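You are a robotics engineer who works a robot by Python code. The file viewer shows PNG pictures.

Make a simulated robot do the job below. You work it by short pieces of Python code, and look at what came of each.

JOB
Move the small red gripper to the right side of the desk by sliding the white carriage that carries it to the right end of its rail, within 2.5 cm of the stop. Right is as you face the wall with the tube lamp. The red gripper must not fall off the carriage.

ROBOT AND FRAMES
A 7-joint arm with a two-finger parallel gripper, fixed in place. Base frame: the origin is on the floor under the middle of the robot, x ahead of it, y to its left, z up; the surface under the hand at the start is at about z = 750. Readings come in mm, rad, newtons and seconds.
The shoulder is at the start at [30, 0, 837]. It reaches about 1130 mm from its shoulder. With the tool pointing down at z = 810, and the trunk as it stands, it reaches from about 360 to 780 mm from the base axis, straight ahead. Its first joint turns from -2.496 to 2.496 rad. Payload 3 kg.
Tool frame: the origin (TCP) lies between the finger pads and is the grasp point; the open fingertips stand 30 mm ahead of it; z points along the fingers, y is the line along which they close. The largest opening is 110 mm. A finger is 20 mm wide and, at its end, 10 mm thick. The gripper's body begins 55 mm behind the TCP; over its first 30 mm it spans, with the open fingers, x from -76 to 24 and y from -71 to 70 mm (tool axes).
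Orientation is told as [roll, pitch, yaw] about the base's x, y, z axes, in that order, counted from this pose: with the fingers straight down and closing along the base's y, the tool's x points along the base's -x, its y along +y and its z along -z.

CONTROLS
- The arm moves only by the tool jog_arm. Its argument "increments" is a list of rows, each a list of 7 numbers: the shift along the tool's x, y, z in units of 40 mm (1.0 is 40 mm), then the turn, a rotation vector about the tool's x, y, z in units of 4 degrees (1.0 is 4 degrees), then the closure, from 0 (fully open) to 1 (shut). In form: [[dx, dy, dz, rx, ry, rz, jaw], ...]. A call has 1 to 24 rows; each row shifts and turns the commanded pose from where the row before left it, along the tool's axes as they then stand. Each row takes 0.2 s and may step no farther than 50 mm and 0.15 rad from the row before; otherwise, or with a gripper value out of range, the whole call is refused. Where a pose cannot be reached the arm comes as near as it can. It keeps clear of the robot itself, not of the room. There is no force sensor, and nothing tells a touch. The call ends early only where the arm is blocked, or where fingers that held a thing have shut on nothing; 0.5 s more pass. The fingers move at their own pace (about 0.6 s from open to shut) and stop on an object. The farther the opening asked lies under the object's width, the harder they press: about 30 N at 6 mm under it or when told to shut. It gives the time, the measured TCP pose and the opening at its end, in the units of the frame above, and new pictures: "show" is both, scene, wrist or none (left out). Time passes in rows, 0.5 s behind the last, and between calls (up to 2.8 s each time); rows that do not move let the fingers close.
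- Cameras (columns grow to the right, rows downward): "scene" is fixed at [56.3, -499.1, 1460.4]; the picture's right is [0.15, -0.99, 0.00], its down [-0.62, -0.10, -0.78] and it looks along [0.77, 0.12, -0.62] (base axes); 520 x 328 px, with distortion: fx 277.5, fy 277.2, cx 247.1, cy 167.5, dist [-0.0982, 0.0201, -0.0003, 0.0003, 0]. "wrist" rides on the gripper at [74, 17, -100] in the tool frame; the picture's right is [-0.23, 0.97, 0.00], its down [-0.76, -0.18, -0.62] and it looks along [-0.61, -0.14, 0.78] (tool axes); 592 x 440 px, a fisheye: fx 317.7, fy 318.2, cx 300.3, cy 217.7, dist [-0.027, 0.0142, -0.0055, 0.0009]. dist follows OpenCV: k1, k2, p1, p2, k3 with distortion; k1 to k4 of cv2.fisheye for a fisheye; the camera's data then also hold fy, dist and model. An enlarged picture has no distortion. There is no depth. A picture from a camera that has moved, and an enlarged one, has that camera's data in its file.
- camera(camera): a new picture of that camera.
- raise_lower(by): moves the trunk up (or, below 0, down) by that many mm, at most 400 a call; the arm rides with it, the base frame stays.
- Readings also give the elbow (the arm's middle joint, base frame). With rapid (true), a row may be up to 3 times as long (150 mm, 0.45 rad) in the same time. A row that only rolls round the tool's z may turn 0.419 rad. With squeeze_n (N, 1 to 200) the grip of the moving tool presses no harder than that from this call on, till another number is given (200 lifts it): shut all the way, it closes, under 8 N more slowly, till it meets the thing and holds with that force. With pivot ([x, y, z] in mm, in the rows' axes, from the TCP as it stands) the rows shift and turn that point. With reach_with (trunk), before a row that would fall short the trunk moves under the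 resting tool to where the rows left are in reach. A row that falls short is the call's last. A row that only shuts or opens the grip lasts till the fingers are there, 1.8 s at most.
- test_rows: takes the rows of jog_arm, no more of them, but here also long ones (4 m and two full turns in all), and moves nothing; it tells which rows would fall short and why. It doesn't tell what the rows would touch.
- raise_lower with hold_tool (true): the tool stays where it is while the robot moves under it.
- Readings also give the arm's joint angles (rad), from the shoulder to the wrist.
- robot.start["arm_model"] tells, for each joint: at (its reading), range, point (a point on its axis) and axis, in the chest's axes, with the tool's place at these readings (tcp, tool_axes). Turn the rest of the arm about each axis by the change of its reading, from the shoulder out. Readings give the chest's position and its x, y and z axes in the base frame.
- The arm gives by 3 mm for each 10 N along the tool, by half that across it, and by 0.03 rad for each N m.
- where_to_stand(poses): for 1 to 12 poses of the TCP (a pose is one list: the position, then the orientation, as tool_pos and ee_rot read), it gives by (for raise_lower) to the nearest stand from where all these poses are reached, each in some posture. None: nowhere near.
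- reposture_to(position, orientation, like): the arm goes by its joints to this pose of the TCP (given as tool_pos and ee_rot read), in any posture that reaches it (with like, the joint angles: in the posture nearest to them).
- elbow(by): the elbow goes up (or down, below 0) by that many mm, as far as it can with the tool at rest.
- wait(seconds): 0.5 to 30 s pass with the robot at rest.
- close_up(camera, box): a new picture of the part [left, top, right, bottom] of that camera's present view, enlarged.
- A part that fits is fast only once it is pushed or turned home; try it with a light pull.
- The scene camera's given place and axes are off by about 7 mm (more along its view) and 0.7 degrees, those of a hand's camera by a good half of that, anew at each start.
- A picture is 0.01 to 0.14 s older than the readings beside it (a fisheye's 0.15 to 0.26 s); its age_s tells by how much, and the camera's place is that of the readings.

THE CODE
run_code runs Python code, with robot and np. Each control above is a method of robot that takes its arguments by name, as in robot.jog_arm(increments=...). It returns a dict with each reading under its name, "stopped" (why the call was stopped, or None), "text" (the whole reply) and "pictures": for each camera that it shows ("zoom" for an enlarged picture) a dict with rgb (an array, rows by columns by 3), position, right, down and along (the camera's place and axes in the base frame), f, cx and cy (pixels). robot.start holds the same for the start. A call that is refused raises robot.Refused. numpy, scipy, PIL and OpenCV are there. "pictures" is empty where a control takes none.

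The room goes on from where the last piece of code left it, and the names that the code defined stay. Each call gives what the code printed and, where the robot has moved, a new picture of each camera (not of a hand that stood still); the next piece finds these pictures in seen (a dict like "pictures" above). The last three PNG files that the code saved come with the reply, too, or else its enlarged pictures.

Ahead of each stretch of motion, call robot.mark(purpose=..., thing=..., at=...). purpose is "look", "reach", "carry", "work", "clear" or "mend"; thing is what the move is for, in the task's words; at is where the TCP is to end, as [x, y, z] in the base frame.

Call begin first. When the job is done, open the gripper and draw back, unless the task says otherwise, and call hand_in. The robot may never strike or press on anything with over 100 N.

Request:
begin()

```text
The code runs in /workdir/runs/start0.
clock: 0.0
tool_pos: [514.6, -99.7, 1042.2]
ee_rot: [-0.002, -0.001, -0.001]
finger_gap: 109.9
joint angles: [0.042, 0.105, 0.133, 0.354, -0.255, 0.468, -0.082]
elbow: [291.0, -80.7, 1370.1]
trunk travel left (down, up): [-216.0, 274.0]
chest position: [0.8, 0.7, 920.2]
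chest axes: [[1.0, -0.0002, -0.0005], [0.0002, 1.0, 0.0], [0.0005, 0.0, 1.0]]
at 0 s; pictures: scene, wrist
```

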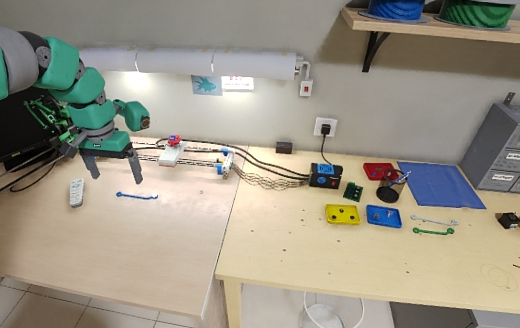

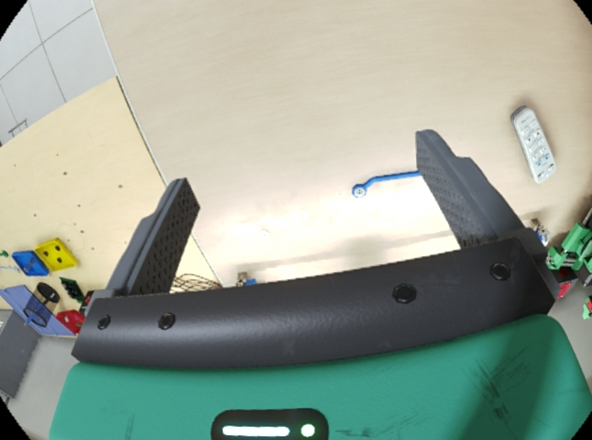

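```python
from PIL import Image
print(robot.start['text'])
print(robot.start['arm_model'])
for k,p in robot.start['pictures'].items():
    print(k,{a:b for a,b in p.items() if a!='rgb'})
z1=robot.close_up(camera='scene',box=[120,115,260,205])
z2=robot.close_up(camera='scene',box=[145,125,205,175])
z3=robot.close_up(camera='scene',box=[195,135,255,185])
for i,z in enumerate([z1,z2,z3]):
    p=z['pictures']['zoom']; print(p['rgb'].shape,{a:b for a,b in p.items() if a!='rgb'})
    Image.fromarray(p['rgb']).save(f'z{i}.png')
```

```text
clock: 0.0
tool_pos: [514.6, -99.7, 1042.2]
ee_rot: [-0.002, -0.001, -0.001]
finger_gap: 109.9
joint angles: [0.042, 0.105, 0.133, 0.354, -0.255, 0.468, -0.082]
elbow: [291.0, -80.7, 1370.1]
trunk travel left (down, up): [-216.0, 274.0]
chest position: [0.8, 0.7, 920.2]
chest axes: [[1.0, -0.0002, -0.0005], [0.0002, 1.0, 0.0], [0.0005, 0.0, 1.0]]
{'at': [0.04224, 0.10489, 0.13212, 0.35413, -0.25482, 0.46827, -0.08273], 'range': [[-2.46091, 2.46091], [-0.41888, 0.64577], [-0.62832, 0.62832], [-0.29671, 0.64577], [-2.86234, 2.86234], [-0.68068, 0.68068], [-3.00197, 3.00197]], 'point': [[29.6, 0.0, -83.5], [52.0, -0.9, 143.5], [95.9, -12.3, 279.8], [289.6, -80.4, 448.5], [360.3, -86.3, 436.7], [512.7, -99.0, 319.6], [512.7, -99.0, 259.6]], 'axis': [[0.0005, 0.0, -1.0], [0.1267, 2.9973, 0.0], [1.9003, -0.0803, -0.6184], [0.486, 3.8439, 0.9941], [0.983, -0.0818, -0.1642], [0.2488, 2.9897, -0.0003], [0.0008, -0.0002, -1.0]], 'slides': [False, False, False, False, False, False, False], 'tcp': [512.9, -99.0, 124.6], 'tool_axes': [[-1.0, 0.0004, -0.0008], [0.0004, 1.0, -0.0002], [0.0008, -0.0002, -1.0]]}
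scene {'position': array([  56.3, -499.1, 1460.4]), 'right': array([ 0.1527, -0.9883,  0.    ]), 'down': array([-0.6167, -0.0953, -0.7814]), 'along': array([ 0.7722,  0.1193, -0.624 ]), 'f': 277.5, 'cx': 247.1, 'cy': 167.5, 'fy': 277.2, 'dist': array([-0.0982,  0.0201, -0.0003,  0.0003,  0.    ]), 'model': 'radial', 'age_s': 0.023}
wrist {'position': array([ 438.8,  -81. , 1142.7]), 'right': array([ 2.270e-01,  9.739e-01, -4.000e-04]), 'down': array([ 0.7608, -0.1771,  0.6244]), 'along': array([ 0.608 , -0.142 , -0.7811]), 'f': 317.7, 'cx': 300.3, 'cy': 217.7, 'fy': 318.2, 'dist': array([-0.027 ,  0.0142, -0.0055,  0.0009]), 'model': 'fisheye', 'age_s': 0.234}
(327, 520, 3) {'position': array([  56.3, -499.1, 1460.4]), 'right': array([ 0.1527, -0.9883,  0.    ]), 'down': array([-0.6167, -0.0953, -0.7814]), 'along': array([ 0.7722,  0.1193, -0.624 ]), 'f': 983.9, 'cx': 467.8, 'cy': 191.0, 'age_s': 0.023}
(327, 520, 3) {'position': array([  56.3, -499.1, 1460.4]), 'right': array([ 0.1527, -0.9883,  0.    ]), 'down': array([-0.6167, -0.0953, -0.7814]), 'along': array([ 0.7722,  0.1193, -0.624 ]), 'f': 1787.2, 'cx': 729.8, 'cy': 278.3, 'age_s': 0.023}
(327, 520, 3) {'position': array([  56.3, -499.1, 1460.4]), 'right': array([ 0.1527, -0.9883,  0.    ]), 'down': array([-0.6167, -0.0953, -0.7814]), 'along': array([ 0.7722,  0.1193, -0.624 ]), 'f': 1807.5, 'cx': 404.7, 'cy': 212.6, 'age_s': 0.023}
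at 0 s; pictures: z0.png, z1.png, z2.png
```

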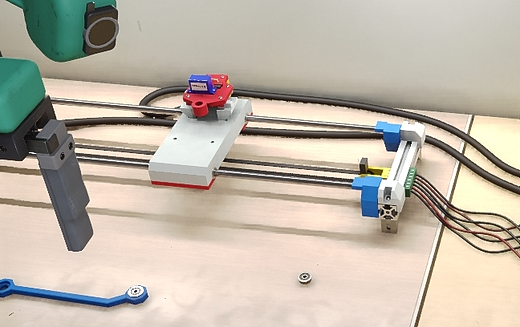

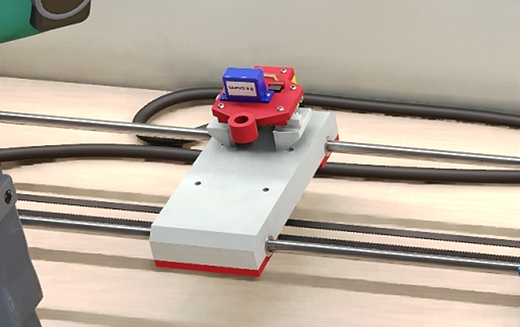

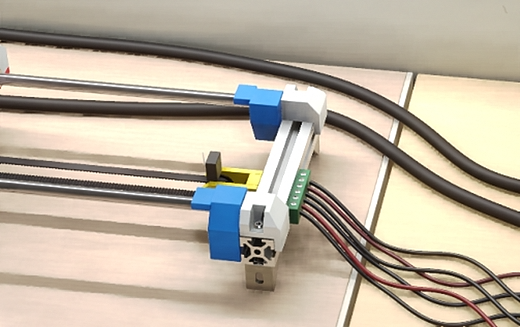

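```python
import cv2
from scipy.spatial.transform import Rotation as R
def ray(p,u,v):
    f=p['f']; fy=p.get('fy',f)
    if p.get('dist') is not None:
        K=np.array([[f,0,p['cx']],[0,fy,p['cy']],[0,0,1.]])
        pt=np.array([[[u,v]]],float)
        if p['model']=='fisheye': x,y=cv2.fisheye.undistortPoints(pt,K,np.array(p['dist']))[0,0]
        else: x,y=cv2.undistortPoints(pt,K,np.array(p['dist']))[0,0]
    else: x,y=(u-p['cx'])/f,(v-p['cy'])/fy
    d=x*np.array(p['right'])+y*np.array(p['down'])+np.array(p['along'])
    return np.array(p['position'],float),d/np.linalg.norm(d)
def onz(p,u,v,z):
    o,d=ray(p,u,v); return o+d*(z-o[2])/d[2]
def proj(p,P):
    d=np.array(P,float)-p['position']; c=np.array([d@p['right'],d@p['down'],d@p['along']])
    f=p['f']; fy=p.get('fy',f)
    if p.get('dist') is not None:
        K=np.array([[f,0,p['cx']],[0,fy,p['cy']],[0,0,1.]])
        if p['model']=='fisheye': return cv2.fisheye.projectPoints(c.reshape(1,1,3),np.zeros(3),np.zeros(3),K,np.array(p['dist']))[0].ravel()
        return cv2.projectPoints(c.reshape(1,1,3),np.zeros(3),np.zeros(3),K,np.array(p['dist']))[0].ravel()
    return np.array([p['cx']+f*c[0]/c[2],p['cy']+fy*c[1]/c[2]])
def tri(*rs):
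    A=np.zeros((3,3));b=np.zeros(3)
    for o,d in rs:
        M=np.eye(3)-np.outer(d,d);A+=M;b+=M@o
    P=np.linalg.solve(A,b)
    return P,[float(np.linalg.norm(np.cross(P-o,d))) for o,d in rs]
def save(p,n,s=2):
    im=Image.fromarray(p['rgb']); im.resize((im.width*s,im.height*s),Image.LANCZOS).save(n)
np.set_printoptions(precision=1,suppress=True)
Z1,Z2,Z3=[z['pictures']['zoom'] for z in (z1,z2,z3)]
Z4=robot.close_up(camera='scene',box=[20,90,180,210])['pictures']['zoom']
save(Z4,'a.png');save(Z2,'b.png');save(Z3,'c.png')
print('foot',onz(Z3,260,289,750))
for z in (780,800,820):
    print(z,[onz(Z2,u,v,z) for u,v in [(151,228),(254,236),(331,112),(265,245),(328,147)]])
```

```text
foot [ 849.8 -288.9  750. ]
780 [array([892.8,   0.5, 780. ]), array([894.7, -66.9, 780. ]), array([1038.1,  -68.7,  780. ]), array([886.9, -77. , 780. ]), array([996.8, -80.6, 780. ])]
800 [array([868.2, -14.2, 800. ]), array([870.1, -79.6, 800. ]), array([1009.3,  -81.4,  800. ]), array([862.5, -89.4, 800. ]), array([969.1, -92.9, 800. ])]
820 [array([843.6, -28.9, 820. ]), array([845.4, -92.3, 820. ]), array([980.4, -94. , 820. ]), array([ 838.1, -101.8,  820. ]), array([ 941.5, -105.2,  820. ])]
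at 0 s; pictures: a.png, b.png, c.png
```

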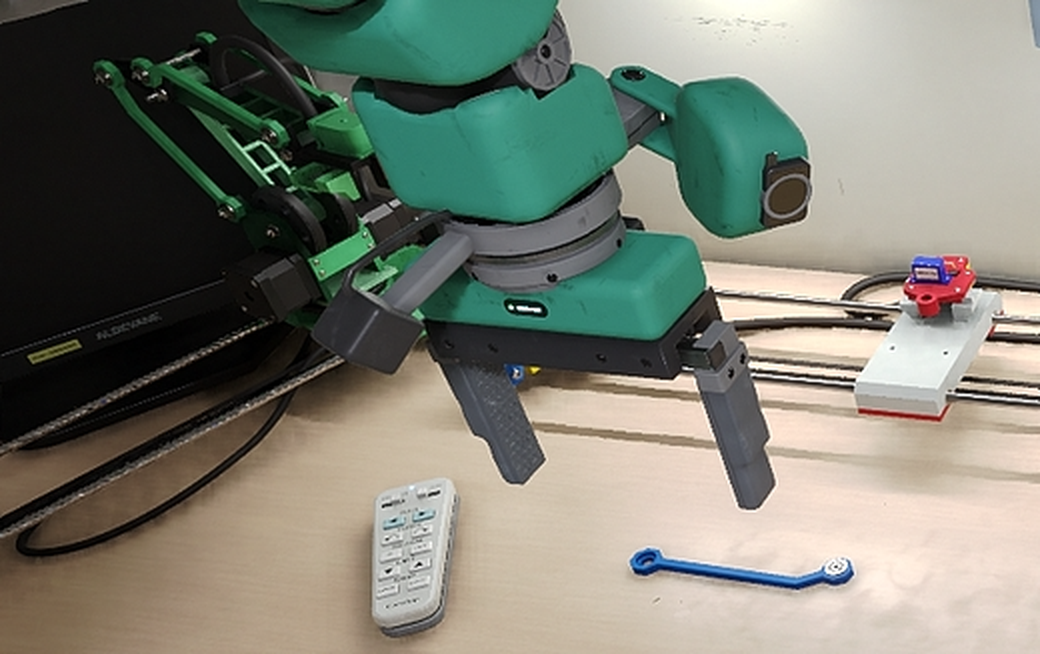

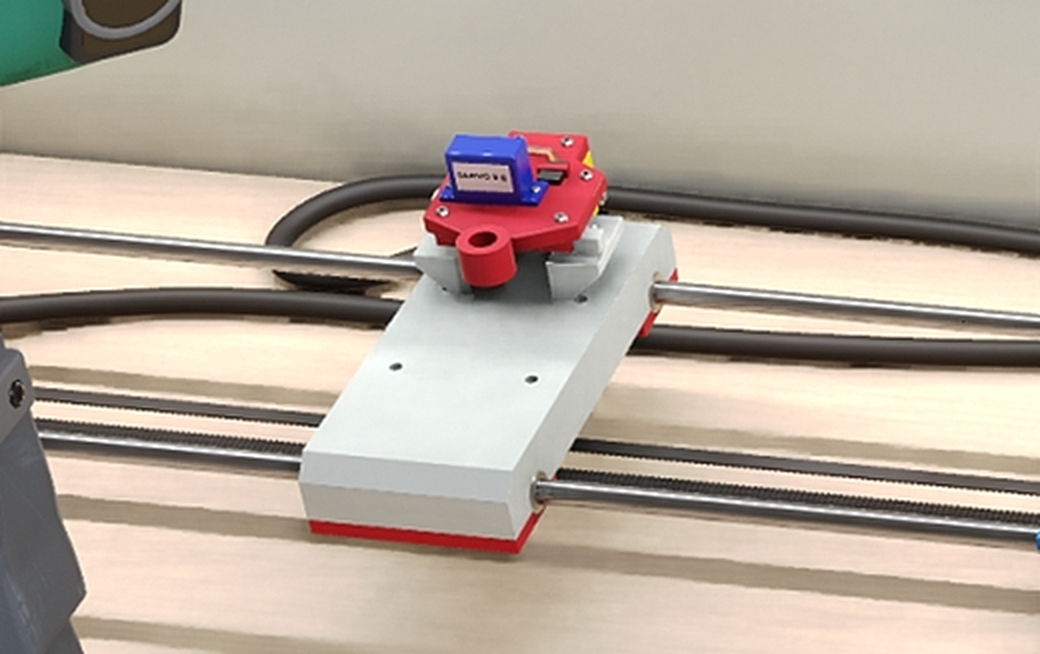

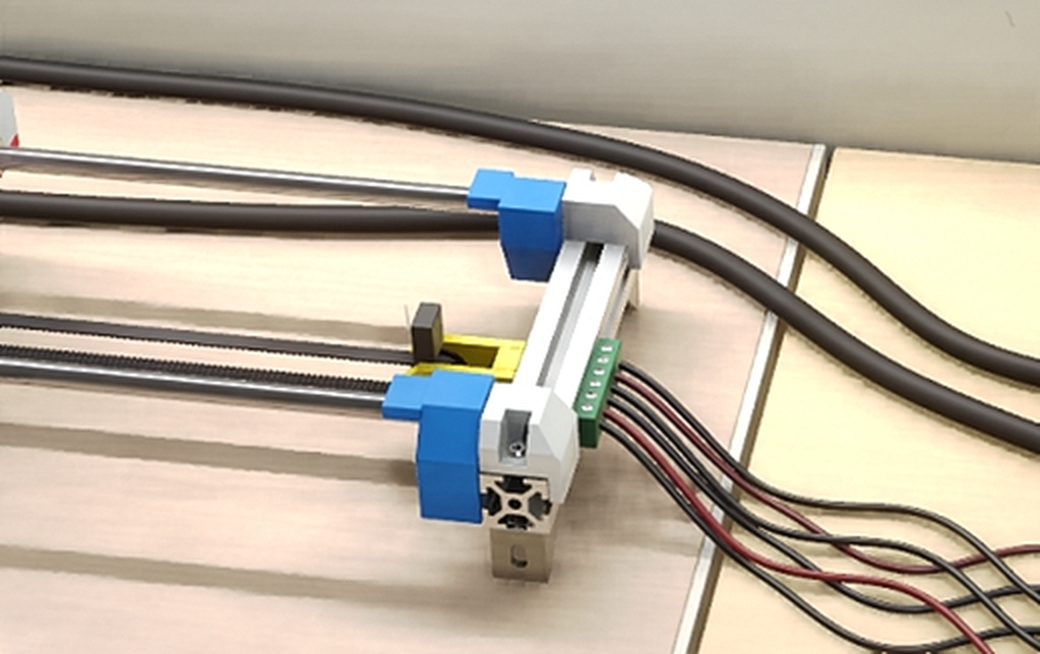

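```python
h=lambda u,v:((u+.5)/2-.5,(v+.5)/2-.5)
for z in (790,800,810):
    a=onz(Z2,*h(538,489),z); b=onz(Z3,*h(388,401),z); a0=onz(Z2,*h(45,441),z)
    c=onz(Z2,*h(657,292),z); d=onz(Z3,*h(472,195),z); c0=onz(Z2,*h(5,235),z)
    print(z,a0,a,b,c0,c,d, np.degrees(np.arctan2((b-a0)[0],-(b-a0)[1])),np.degrees(np.arctan2((d-c0)[0],-(d-c0)[1])),np.linalg.norm(b-a),np.linalg.norm(d-c))
f0=onz(Z3,*h(493,577),750);f1=onz(Z3,*h(547,582),750);print(f0,f1,np.linalg.norm(f1-f0))
def onx(p,u,v,x):
    o,d=ray(p,u,v); return o+d*(x-o[0])/d[0]
for x in (840,845,850): print(x,[onx(Z3,*h(u,v),x) for u,v in [(484,474),(550,480),(484,527),(549,531)]])
for pitch in (0,-0.2,-0.35,-0.52,-0.7):
    r=robot.where_to_stand(poses=[[870,-10,830,0,pitch,0],[860,-220,830,0,pitch,0],[800,-30,930,0,pitch,0]])
    print(pitch,r['text'])
```

```text
790 [875.8  76.2 790. ] [875.8 -85.2 790. ] [ 878.3 -244.1  790. ] [983.5 143.  790. ] [984.4 -86.4 790. ] [ 987.3 -244.8  790. ] 0.4488258003415985 0.5616418203446985 158.9590566204095 158.40702556001423
800 [863.6  67.6 800. ] [863.5 -91.4 800. ] [ 866.1 -247.9  800. ] [969.6 133.4 800. ] [970.6 -92.6 800. ] [ 973.4 -248.6  800. ] 0.4488258003416077 0.5616418203447251 156.5879489739238 156.04415226705464
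810 [851.4  59.  810. ] [851.3 -97.5 810. ] [ 853.8 -251.7  810. ] [955.8 123.8 810. ] [956.7 -98.8 810. ] [ 959.5 -252.4  810. ] 0.44882580034159625 0.5616418203447008 154.21684132743792 153.68127897409497
[ 849.2 -280.6  750. ] [ 849.5 -297.1  750. ] 16.4468911121722
840 [array([ 840. , -282.7,  797.6]), array([ 840. , -302.2,  797.8]), array([ 840. , -281.6,  777.4]), array([ 840. , -301. ,  778.4])]
845 [array([ 845. , -281.3,  793.4]), array([ 845. , -300.9,  793.6]), array([ 845. , -280.2,  773.1]), array([ 845. , -299.8,  774.1])]
850 [array([ 850. , -280. ,  789.2]), array([ 850. , -299.7,  789.4]), array([ 850. , -278.8,  768.7]), array([ 850. , -298.5,  769.7])]
0 by: None
-0.2 by: None
-0.35 by: None
-0.52 by: 100.0
-0.7 by: 0.0
at 0 s; pictures: scene, wrist
```

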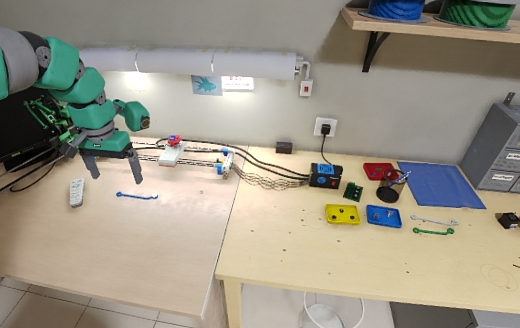

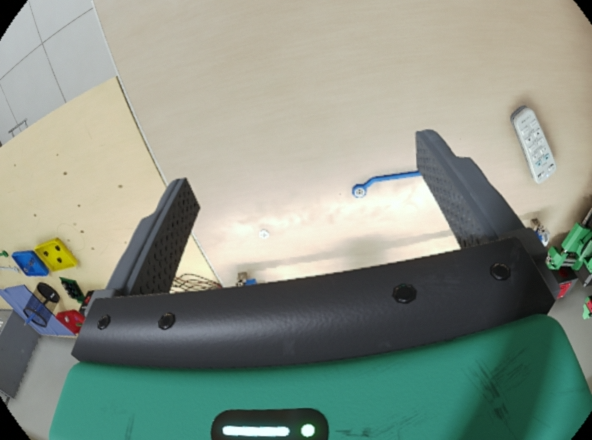

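```python
W0=seen['wrist']
print('bearing',tri(ray(W0,264,233.5),ray(Z1,304.5,277)))
print('link',tri(ray(W0,359.5,191.5),ray(Z1,136,291.5)))
R0=np.diag([-1.,1,-1])
def rot(rpy): return R.from_euler('xyz',rpy).as_matrix()@R0
def rows_through(P0,M0,poses,jaws):
    rows=[];P=np.array(P0,float);M=M0
    for (Pn,Mn),j in zip(poses,jaws):
        d=M.T@(Pn-P)/40; w=np.degrees(R.from_matrix(M.T@Mn).as_rotvec())/4
        rows.append([*map(float,d),*map(float,w),float(j)]);P,M=Pn,Mn
    return rows
def line(st,P1,rpy1,n,j0,j1,ease=True):
    P0=np.array(st['tool_pos'],float);M0=rot(st['ee_rot']);M1=rot(rpy1)
    w=R.from_matrix(M0.T@M1).as_rotvec()
    t=np.arange(1,n+1)/n; s=(1-np.cos(np.pi*t))/2 if ease else t
    return rows_through(P0,M0,[(P0+(np.array(P1)-P0)*a,M0@R.from_rotvec(w*a).as_matrix()) for a in s],[j0+(j1-j0)*min(1,1.5*a) for a in t])
st=robot.start
PITCH=-0.75
wp=[np.array(p,float) for p in [(815,0,905),(880,0,830),(881,-170,830),(820,-150,910)]]
rows=line(st,wp[0],[0,PITCH,0],16,0,1)
rows2=rows_through(wp[0],rot([0,PITCH,0]),[(p,rot([0,PITCH,0])) for p in wp[1:]],[1,1,1])
print(robot.test_rows(increments=rows+rows2)['text'])
print(np.abs(np.array(rows)).max(0))
```

```text
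bearing (array([ 762.8, -218.1,  752.8]), [1.2905916238682285, 1.2905916238682995])
link (array([714.2, -54.8, 754.3]), [1.478972643287549, 1.4789726432874983])
every row is in reach
[0.6 0.2 0.6 0.  1.  0.  1. ]
at 0 s; pictures: scene, wrist
```

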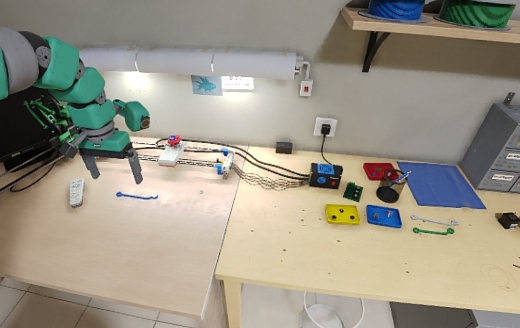

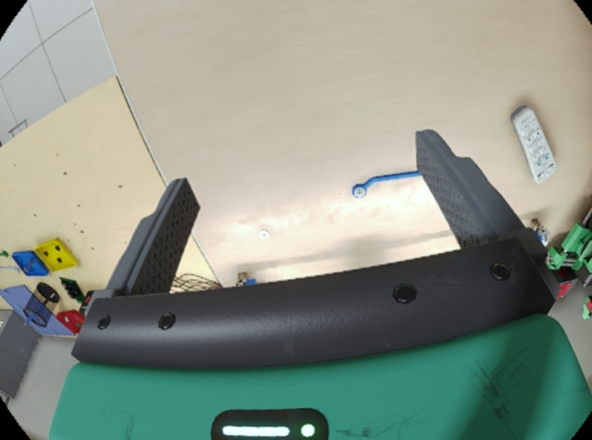

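```python
robot.mark(purpose='reach',thing='white carriage',at=[815,0,905])
st=robot.jog_arm(increments=rows,show='both')
print(st['text'])
W1=robot.camera(camera='wrist')['pictures']['wrist']
save(W1,'a.png')
```

```text
clock: 4.3
tool_pos: [812.9, -0.1, 907.8]
ee_rot: [0.005, -0.745, -0.005]
finger_gap: 0.1
joint angles: [-0.063, 0.278, 0.058, 0.323, -0.148, 0.089, 0.079]
elbow: [457.8, -4.4, 1214.5]
joints allow a turn about the tool's z of: [3.142, -3.316]
trunk travel left (down, up): [-216.0, 274.0]
chest position: [1.0, 0.7, 920.2]
chest axes: [[1.0, -0.0001, -0.0006], [0.0001, 1.0, 0.0], [0.0006, 0.0, 1.0]]
at 4 s; pictures: scene, wrist, a.png
```

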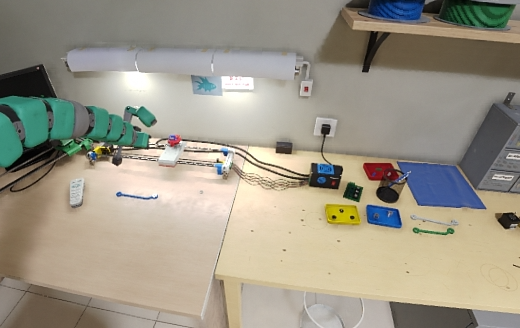

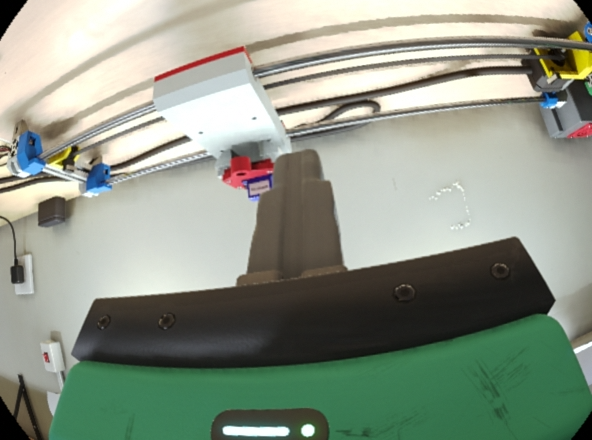

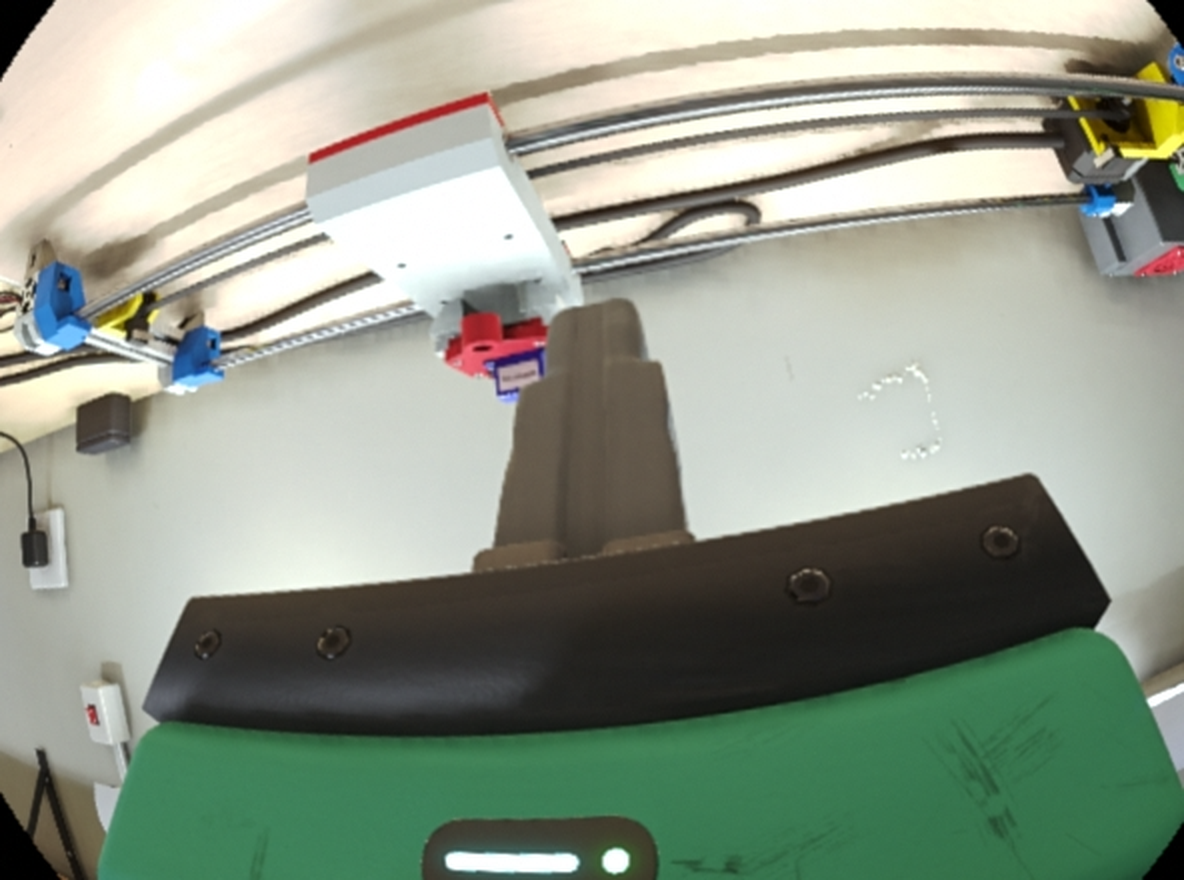

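```python
WZ=robot.close_up(camera='wrist',box=[140,30,360,210])['pictures']['zoom']
WZ2=robot.close_up(camera='wrist',box=[5,110,135,210])['pictures']['zoom']
save(WZ,'a.png');save(WZ2,'b.png')
pairs={'holeL':((508,237),Z2,(395,367)),'holeR':((402,265),Z2,(531,379)),'redL':((488,92),Z2,(311,533)),'redR':((310,154),Z2,(519,553)),
'topL':((497,165),Z2,(301,451)),'topR':((312,222),Z2,(513,470)),'stopN':((84,318),Z3,(388,401)),'stopF':((221,364),Z3,(472,195))}
for k,(a,p,b) in pairs.items(): print(k,tri(ray(W1,*h(*a)),ray(p,*h(*b))))
```

```text
holeL (array([897.3, -35.3, 815.2]), [0.15411753396633787, 0.15411753396625197])
holeR (array([896.8, -79.5, 815.3]), [0.6124250161685998, 0.6124250161685053])
redL (array([846. , -23.5, 787.6]), [0.6808557795950957, 0.6808557795951714])
redR (array([844.4, -90.4, 788.9]), [0.9998921107946933, 0.9998921107944431])
topL (array([851. , -24.2, 815.1]), [0.7356021586237915, 0.7356021586237289])
topR (array([849.7, -91.2, 815.5]), [1.6616774944118347, 1.6616774944118828])
stopN (array([ 863.4, -248.5,  799.9]), [1.7859670243942185, 1.7859670243941446])
stopF (array([ 974. , -248.5,  797.6]), [1.6134302928823592, 1.6134302928823634])
at 4 s; pictures: a.png, b.png
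```

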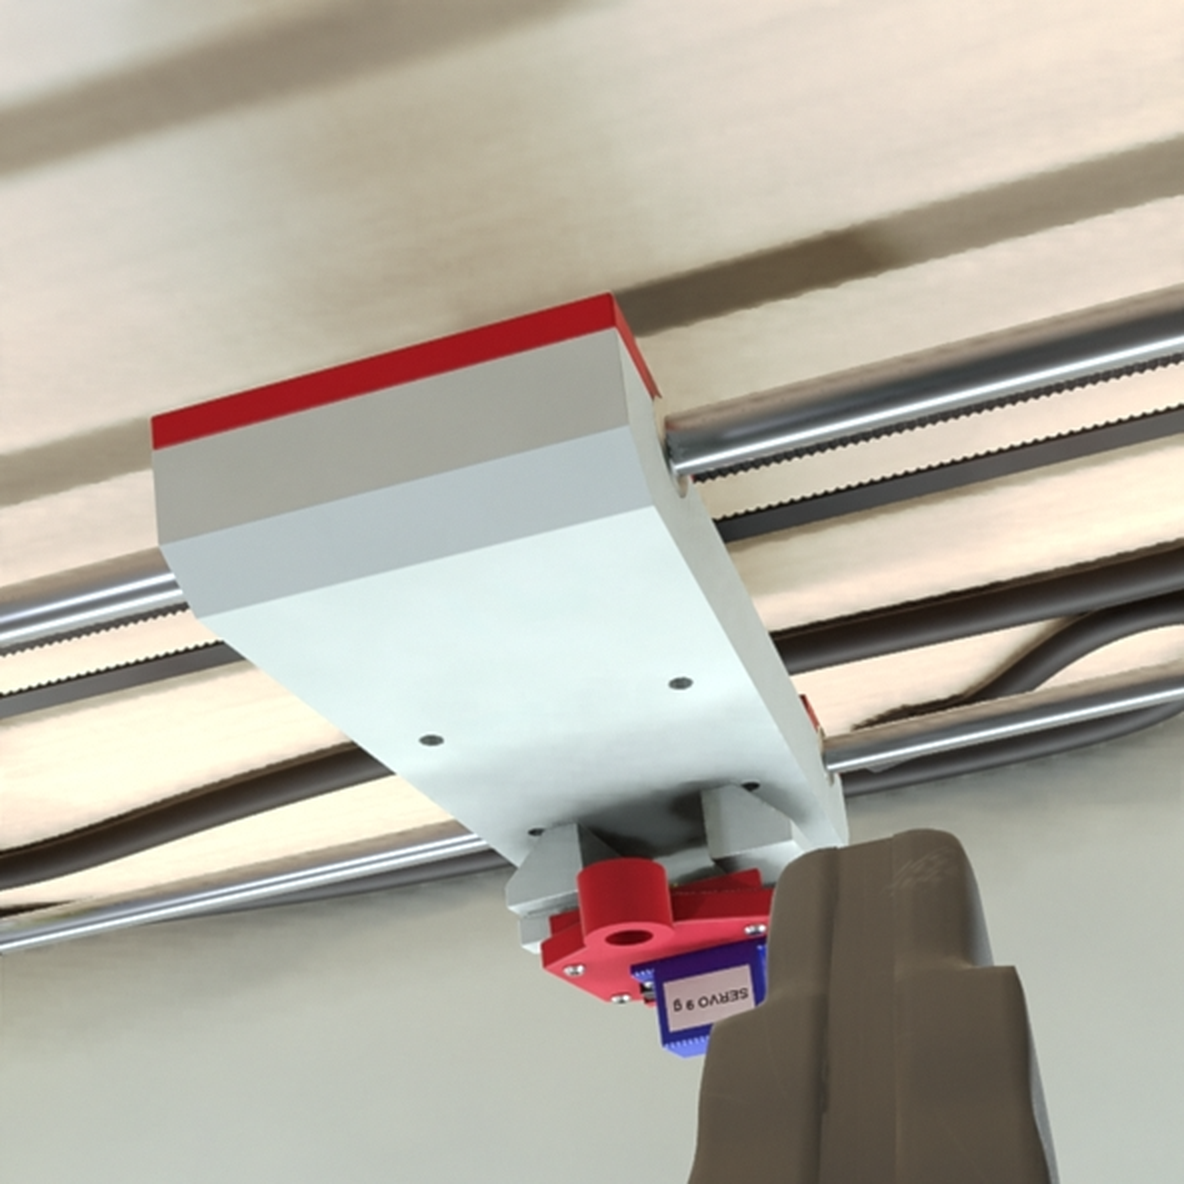

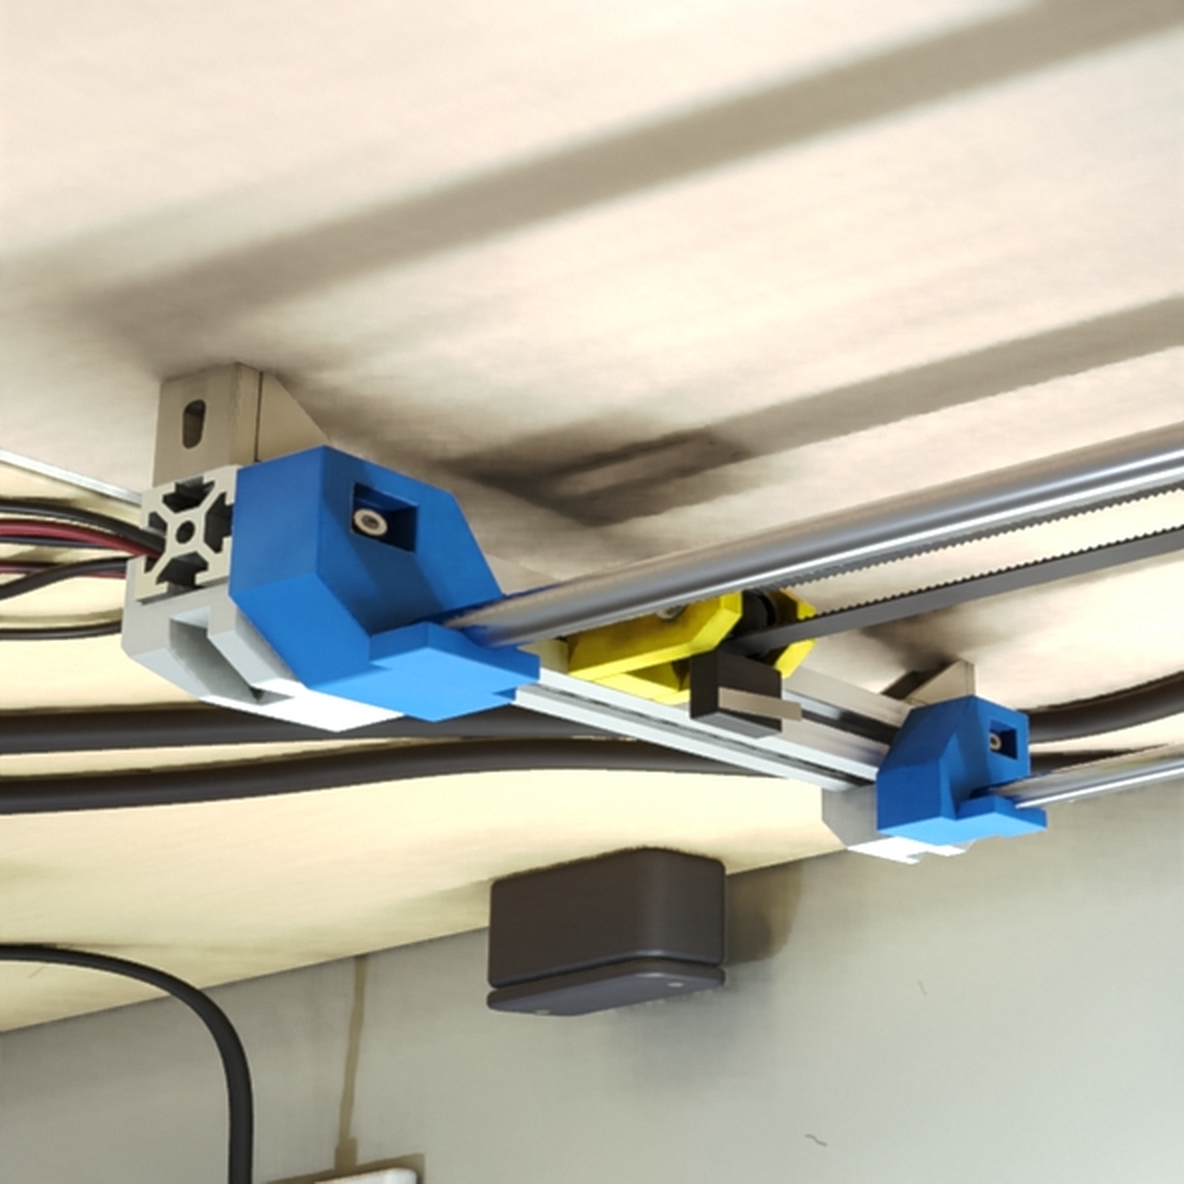

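```python
def xz(r1,r2):
    (o1,d1),(o2,d2)=r1,r2
    t=np.linalg.solve(np.array([[d1[0],-d2[0]],[d1[2],-d2[2]]]),(o2-o1)[[0,2]])
    return o1+t[0]*d1,o2+t[1]*d2
print('near rod',xz(ray(WZ,*h(800,415)),ray(Z2,*h(200,453))))
print('far rod',xz(ray(WZ,*h(900,738)),ray(Z2,*h(300,258))))
print('far belt',xz(ray(WZ,*h(800,510)),ray(Z2,*h(200,407))))
print('near belt top',xz(ray(WZ,*h(800,458)),ray(Z2,*h(200,433))))
for k,(pa,a,p,b) in {'holeL':(WZ,(680,683),Z2,(395,367)),'holeR':(WZ,(431,740),Z2,(531,379)),'topL':(WZ,(653,506),Z2,(301,451)),'topR':(WZ,(198,619),Z2,(513,470)),
 'ring':(WZ,(628,937),Z2,(483,239)),'screwL':(WZ,(755,931),Z2,(442,211)),'screwR':(WZ,(573,971),Z2,(561,217)),
 'switch top near-left':(WZ2,(718,727),Z3,(413,326)),'lever':(WZ2,(800,720),Z3,(406,306)),'blue near top':(WZ2,(432,673),Z3,(383,402)),'blue far top':(WZ2,(997,811),Z3,(468,192))}.items():
    print(k,tri(ray(pa,*h(*a)),ray(p,*h(*b))))
# finger geometry in tool frame (face at tool x=+10)
M=rot(st['ee_rot']);T=np.array(st['tool_pos'])
for uv in [(790,865),(960,840),(990,965),(1016,968),(765,1000),(718,1020),(1056,1180),(692,1180)]:
    o,d=ray(WZ,*h(*uv));o=M.T@(o-T);d=M.T@d
    print(uv,o+d*(10-o[0])/d[0])
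```

```text
near rod (array([920.6, -10.3, 754.6]), array([920.6,  53.2, 754.6]))
far rod (array([976.4,  -6.7, 796.5]), array([976.4,  33.3, 796.5]))
far belt (array([920.3, -13.2, 774.1]), array([920.3,  48.5, 774.1]))
near belt top (array([916.1, -11. , 766.7]), array([916.1,  48.4, 766.7]))
holeL (array([897.8, -35. , 815.1]), [0.000648268745547928, 0.0006482687455206907])
holeR (array([896.7, -79.6, 815.7]), [0.40637111490758915, 0.40637111490752753])
topL (array([852.2, -23.6, 814.8]), [0.20655368707833088, 0.2065536870782065])
topR (array([851.3, -90.7, 815.4]), [0.7626811869994211, 0.7626811869995852])
ring (array([925.1, -58.8, 847.1]), [0.10614746714429873, 0.10614746714443936])
screwL (array([941.7, -38.6, 845.1]), [0.4462627919038895, 0.44626279190398277])
screwR (array([943.4, -77.1, 845.2]), [0.0898259285041121, 0.08982592850437446])
switch top near-left (array([ 897.3, -248.2,  804.2]), [0.24921938738446425, 0.24921938738446506])
lever (array([ 909.6, -242.8,  800.7]), [1.2689940580855532, 1.2689940580853913])
blue near top (array([ 854.4, -250. ,  808.5]), [0.33887801722213956, 0.3388780172220395])
blue far top (array([ 964.3, -249.9,  805.3]), [1.8720568353114815, 1.8720568353113753])
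(790, 865) [10.  -7.8 30.8]
(960, 840) [10.  10.6 28.3]
(990, 965) [10.  12.2  3.3]
(1016, 968) [10.  14.5  1.9]
(765, 1000) [10.  -8.8  4.9]
(718, 1020) [ 10.  -13.1   3. ]
(1056, 1180) [ 10.   15.2 -26.8]
(692, 1180) [ 10.  -13.  -19.4]
at 4 s; pictures: none, as the robot has not moved
```

```python
robot.mark(purpose='reach',thing='white carriage',at=[884,0,829])
cmd={'tool_pos':[815,0,905],'ee_rot':[0,PITCH,0]}
rows=line(cmd,[885,0,828],[0,PITCH,0],8,1,1)
st=robot.jog_arm(increments=rows)
print(st['text'])
WZ3=robot.close_up(camera='wrist',box=[100,40,400,280])['pictures']['zoom']
SZ=robot.close_up(camera='scene',box=[120,115,260,205])['pictures']['zoom']
save(WZ3,'a.png');save(SZ,'b.png')
```

```text
clock: 6.4
tool_pos: [883.6, 1.9, 830.7]
ee_rot: [0.005, -0.744, -0.002]
finger_gap: 0.1
joint angles: [-0.134, 0.384, 0.103, 0.218, -0.059, 0.122, -0.038]
elbow: [515.9, 3.2, 1122.3]
joints allow a turn about the tool's z of: [3.316, -3.316]
trunk travel left (down, up): [-216.0, 274.0]
chest position: [1.1, 0.7, 920.2]
chest axes: [[1.0, -0.0001, -0.0007], [0.0001, 1.0, 0.0], [0.0007, 0.0, 1.0]]
at 6 s; pictures: scene, wrist, a.png, b.png
```

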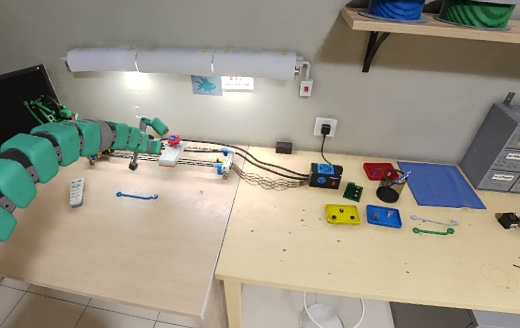

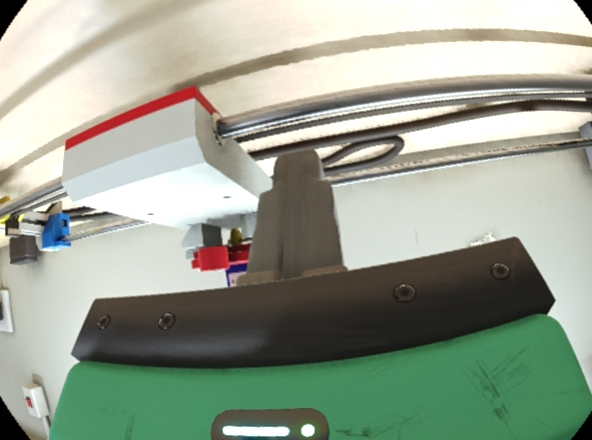

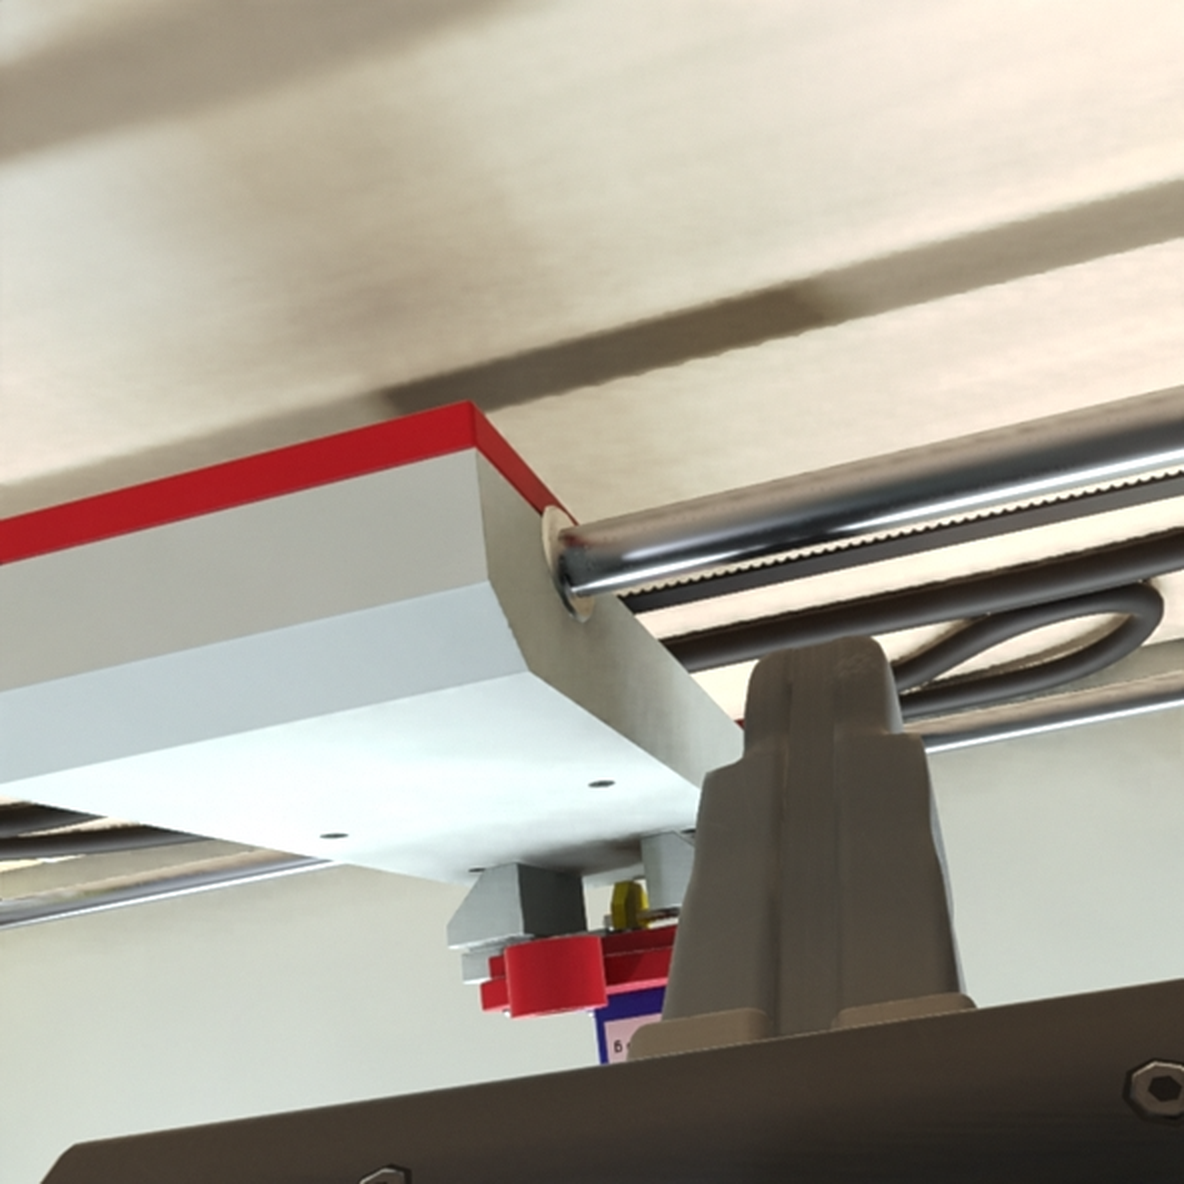

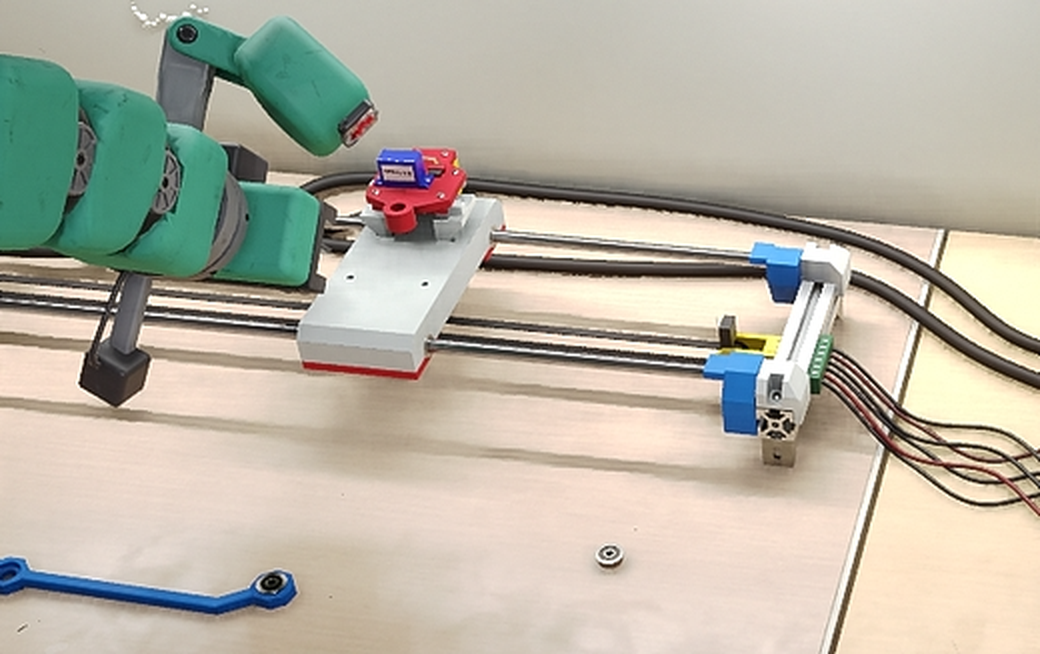

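```python
for k,(a,b) in {'holeL':((680,683),(601,783)),'holeR':((431,740),(334,835)),'topL':((653,506),(528,671)),'redL':((611,292),(471,400))}.items():
    print(k,tri(ray(WZ,*h(*a)),ray(WZ3,*h(*b))))
print('rod',xz(ray(WZ,*h(800,415)),ray(WZ3,*h(800,515))))
print('far belt',xz(ray(WZ,*h(800,510)),ray(WZ3,*h(800,567))))
M=rot(st['ee_rot']);T=np.array(st['tool_pos'])
print('tip corners',T+M@[10,-10,30],T+M@[-10,-10,30])
cmd={'tool_pos':[885,0,828],'ee_rot':[0,PITCH,0]}
print(robot.test_rows(increments=line(cmd,[885,-165,826],[0,PITCH,0],24,1,1))['text'])
```

```text
holeL (array([902.8, -35.5, 812.9]), [0.9250630041785216, 0.9250630041785872])
holeR (array([903.2, -82.1, 812.3]), [0.8543161006757098, 0.8543161006754527])
topL (array([856.7, -24.2, 812. ]), [0.7945944782273615, 0.7945944782273632])
redL (array([852.4, -25. , 781.6]), [0.6220067447851312, 0.6220067447852828])
rod (array([863.1,  -3.3, 798.6]), array([863.1,   7.9, 798.6]))
far belt (array([905.3, -11.2, 784.3]), array([905.3,   1.7, 784.3]))
tip corners [896.6  -8.  801.8] [911.3  -8.  815.4]
every row is in reach
at 6 s; pictures: scene, wrist
```

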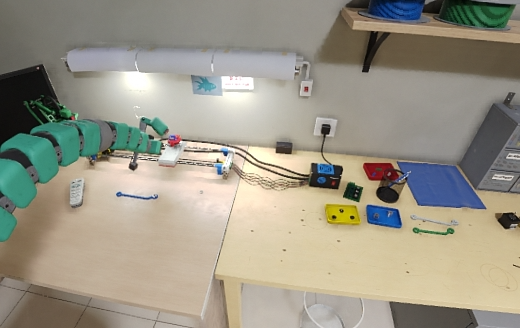

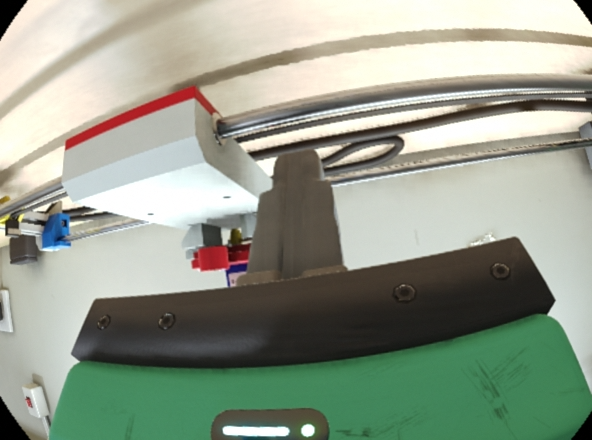

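```python
robot.mark(purpose='work',thing='white carriage',at=[884,-162,825])
MP=rot([0,PITCH,0])
pts=[(885,-2,826.5),(885,-6,824.5),(885,-10.5,823),(885,-15,823),(885,-19,823),(885,-23,823),(885,-26,823)]
st=robot.jog_arm(increments=rows_through([885,0,828],MP,[(np.array(p,float),MP) for p in pts],[1]*len(pts)))
print(st['text'],st['stopped'])
WZ4=robot.close_up(camera='wrist',box=[100,40,400,280])['pictures']['zoom']
SZ2=robot.close_up(camera='scene',box=[120,115,260,205])['pictures']['zoom']
save(WZ4,'a.png');save(SZ2,'b.png')
```

```text
clock: 8.1
tool_pos: [885.2, -24.2, 825.6]
ee_rot: [0.007, -0.742, -0.007]
finger_gap: 0.1
joint angles: [-0.117, 0.387, 0.119, 0.216, 0.01, 0.122, -0.143]
elbow: [516.9, -14.7, 1118.3]
joints allow a turn about the tool's z of: [3.316, -3.316]
trunk travel left (down, up): [-216.0, 274.0]
chest position: [1.2, 0.8, 920.2]
chest axes: [[1.0, 0.0, -0.0009], [0.0, 1.0, -0.0001], [0.0009, 0.0001, 1.0]] None
at 8 s; pictures: scene, wrist, a.png, b.png
```

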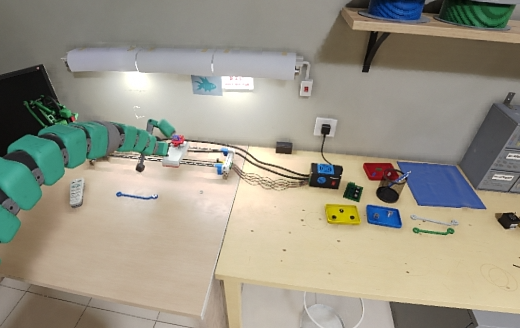

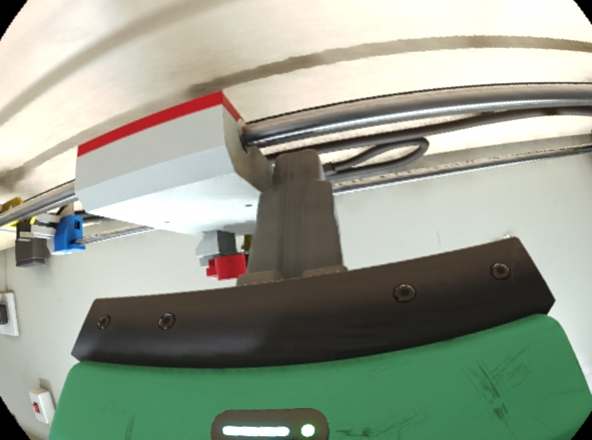

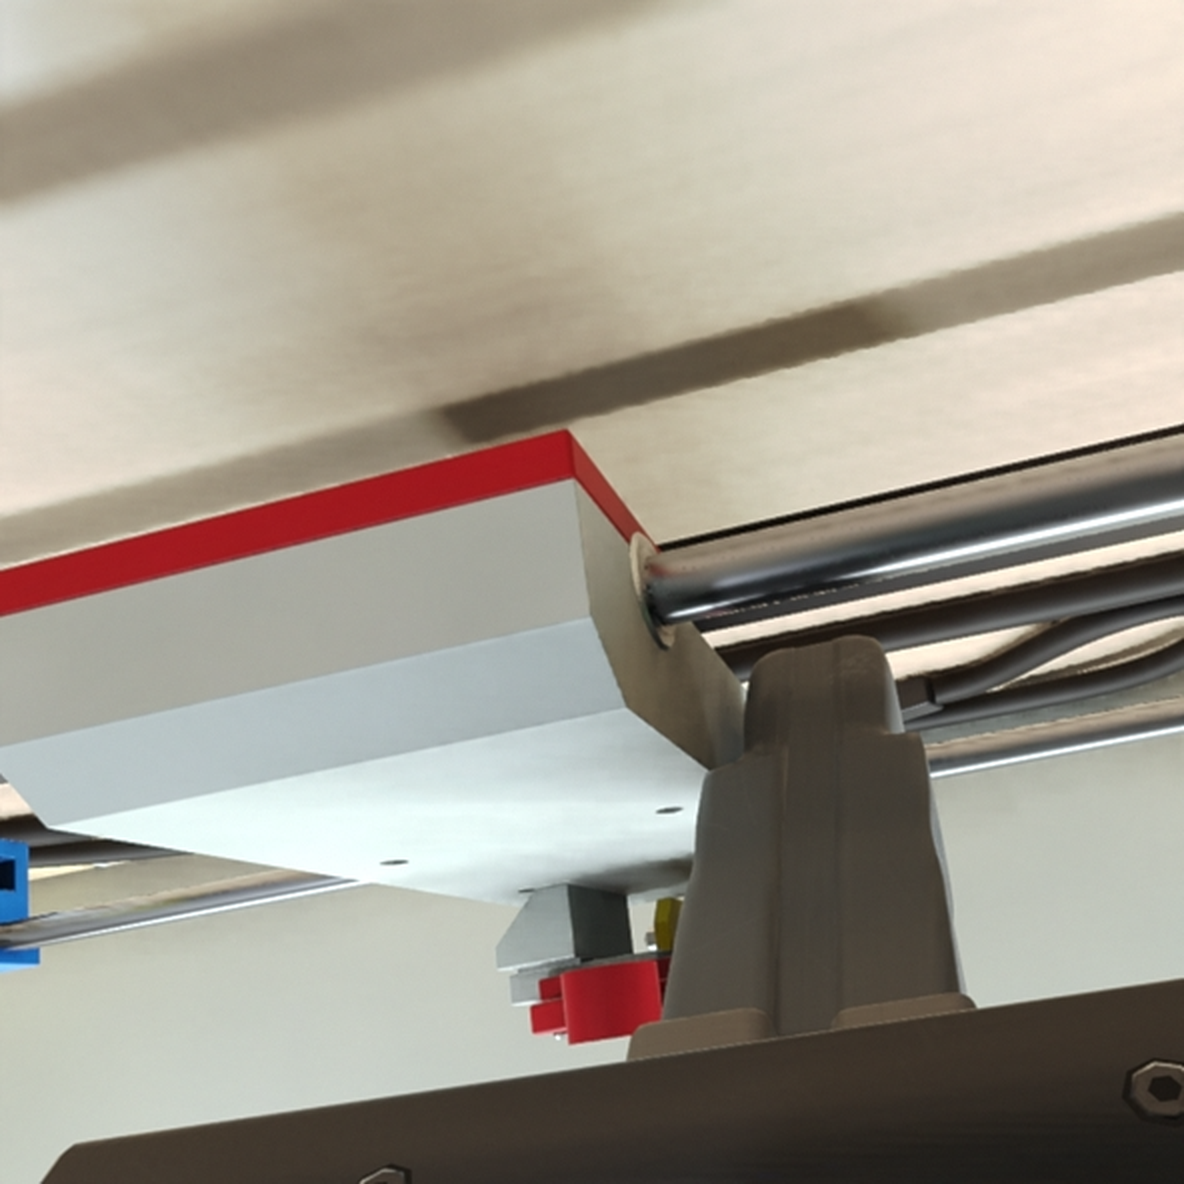

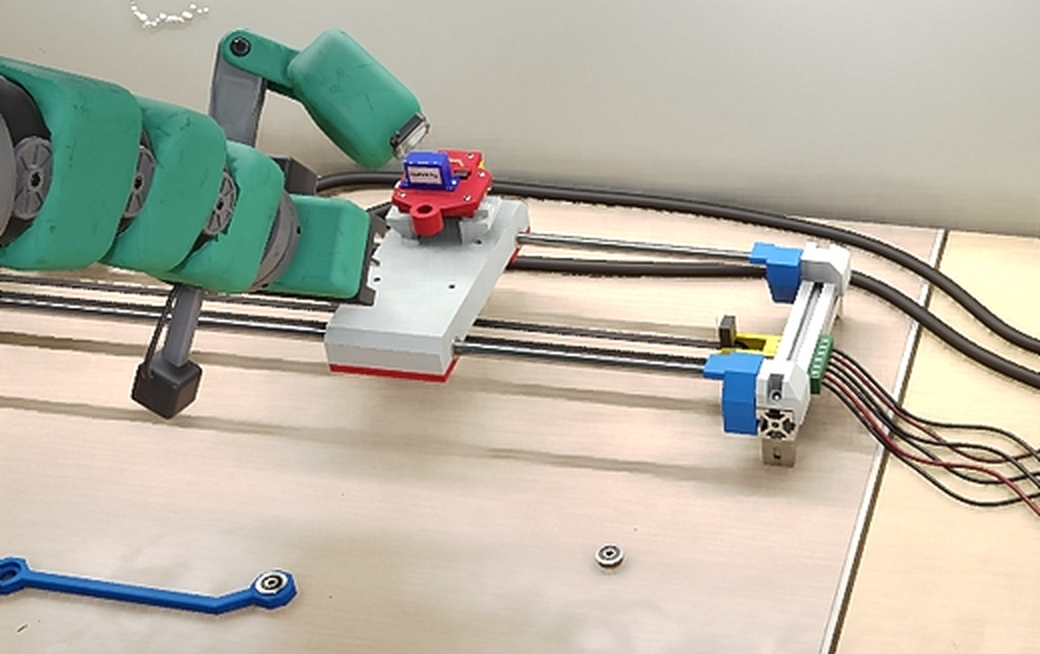

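```python
print(onz(SZ,*h(424,284),815.4),onz(SZ2,*h(451,286.5),815.4))
print(onz(SZ,*h(430,343),800),onz(SZ2,*h(458,346),800),onz(SZ2,*h(706,368),800))
print(onx(WZ3,*h(528,671),853),onx(WZ4,*h(625,707),853))
```

```text
[898.1 -78.6 815.4] [898.1 -94.4 815.4]
[865.4 -91.6 800. ] [ 865.2 -107.8  800. ] [ 866.9 -247.5  800. ]
[853.  -21.7 814.2] [853.  -38.4 816.1]
at 8 s; pictures: none, as the robot has not moved
```

```python
robot.mark(purpose='work',thing='white carriage',at=[886,-154,825])
cmd={'tool_pos':[885,-26,823],'ee_rot':[0,PITCH,0]}
st=robot.jog_arm(increments=line(cmd,[886,-156,823],[0,PITCH,0],24,1,1))
print(st['text'],st['stopped'])
WZ5=robot.close_up(camera='wrist',box=[10,70,290,290])['pictures']['zoom']
SZ3=robot.close_up(camera='scene',box=[185,130,245,185])['pictures']['zoom']
save(WZ5,'a.png');save(SZ3,'b.png')
```

```text
clock: 13.0
tool_pos: [882.7, -152.0, 823.2]
ee_rot: [0.003, -0.746, 0.001]
finger_gap: 0.1
joint angles: [-0.03, 0.41, 0.188, 0.175, 0.274, 0.168, -0.569]
elbow: [511.3, -98.8, 1098.2]
joints allow a turn about the tool's z of: [3.491, -2.967]
trunk travel left (down, up): [-216.0, 274.0]
chest position: [1.1, 0.8, 920.2]
chest axes: [[1.0, 0.0, -0.0008], [0.0, 1.0, -0.0001], [0.0008, 0.0001, 1.0]] None
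at 13 s; pictures: scene, wrist, a.png, b.png
```

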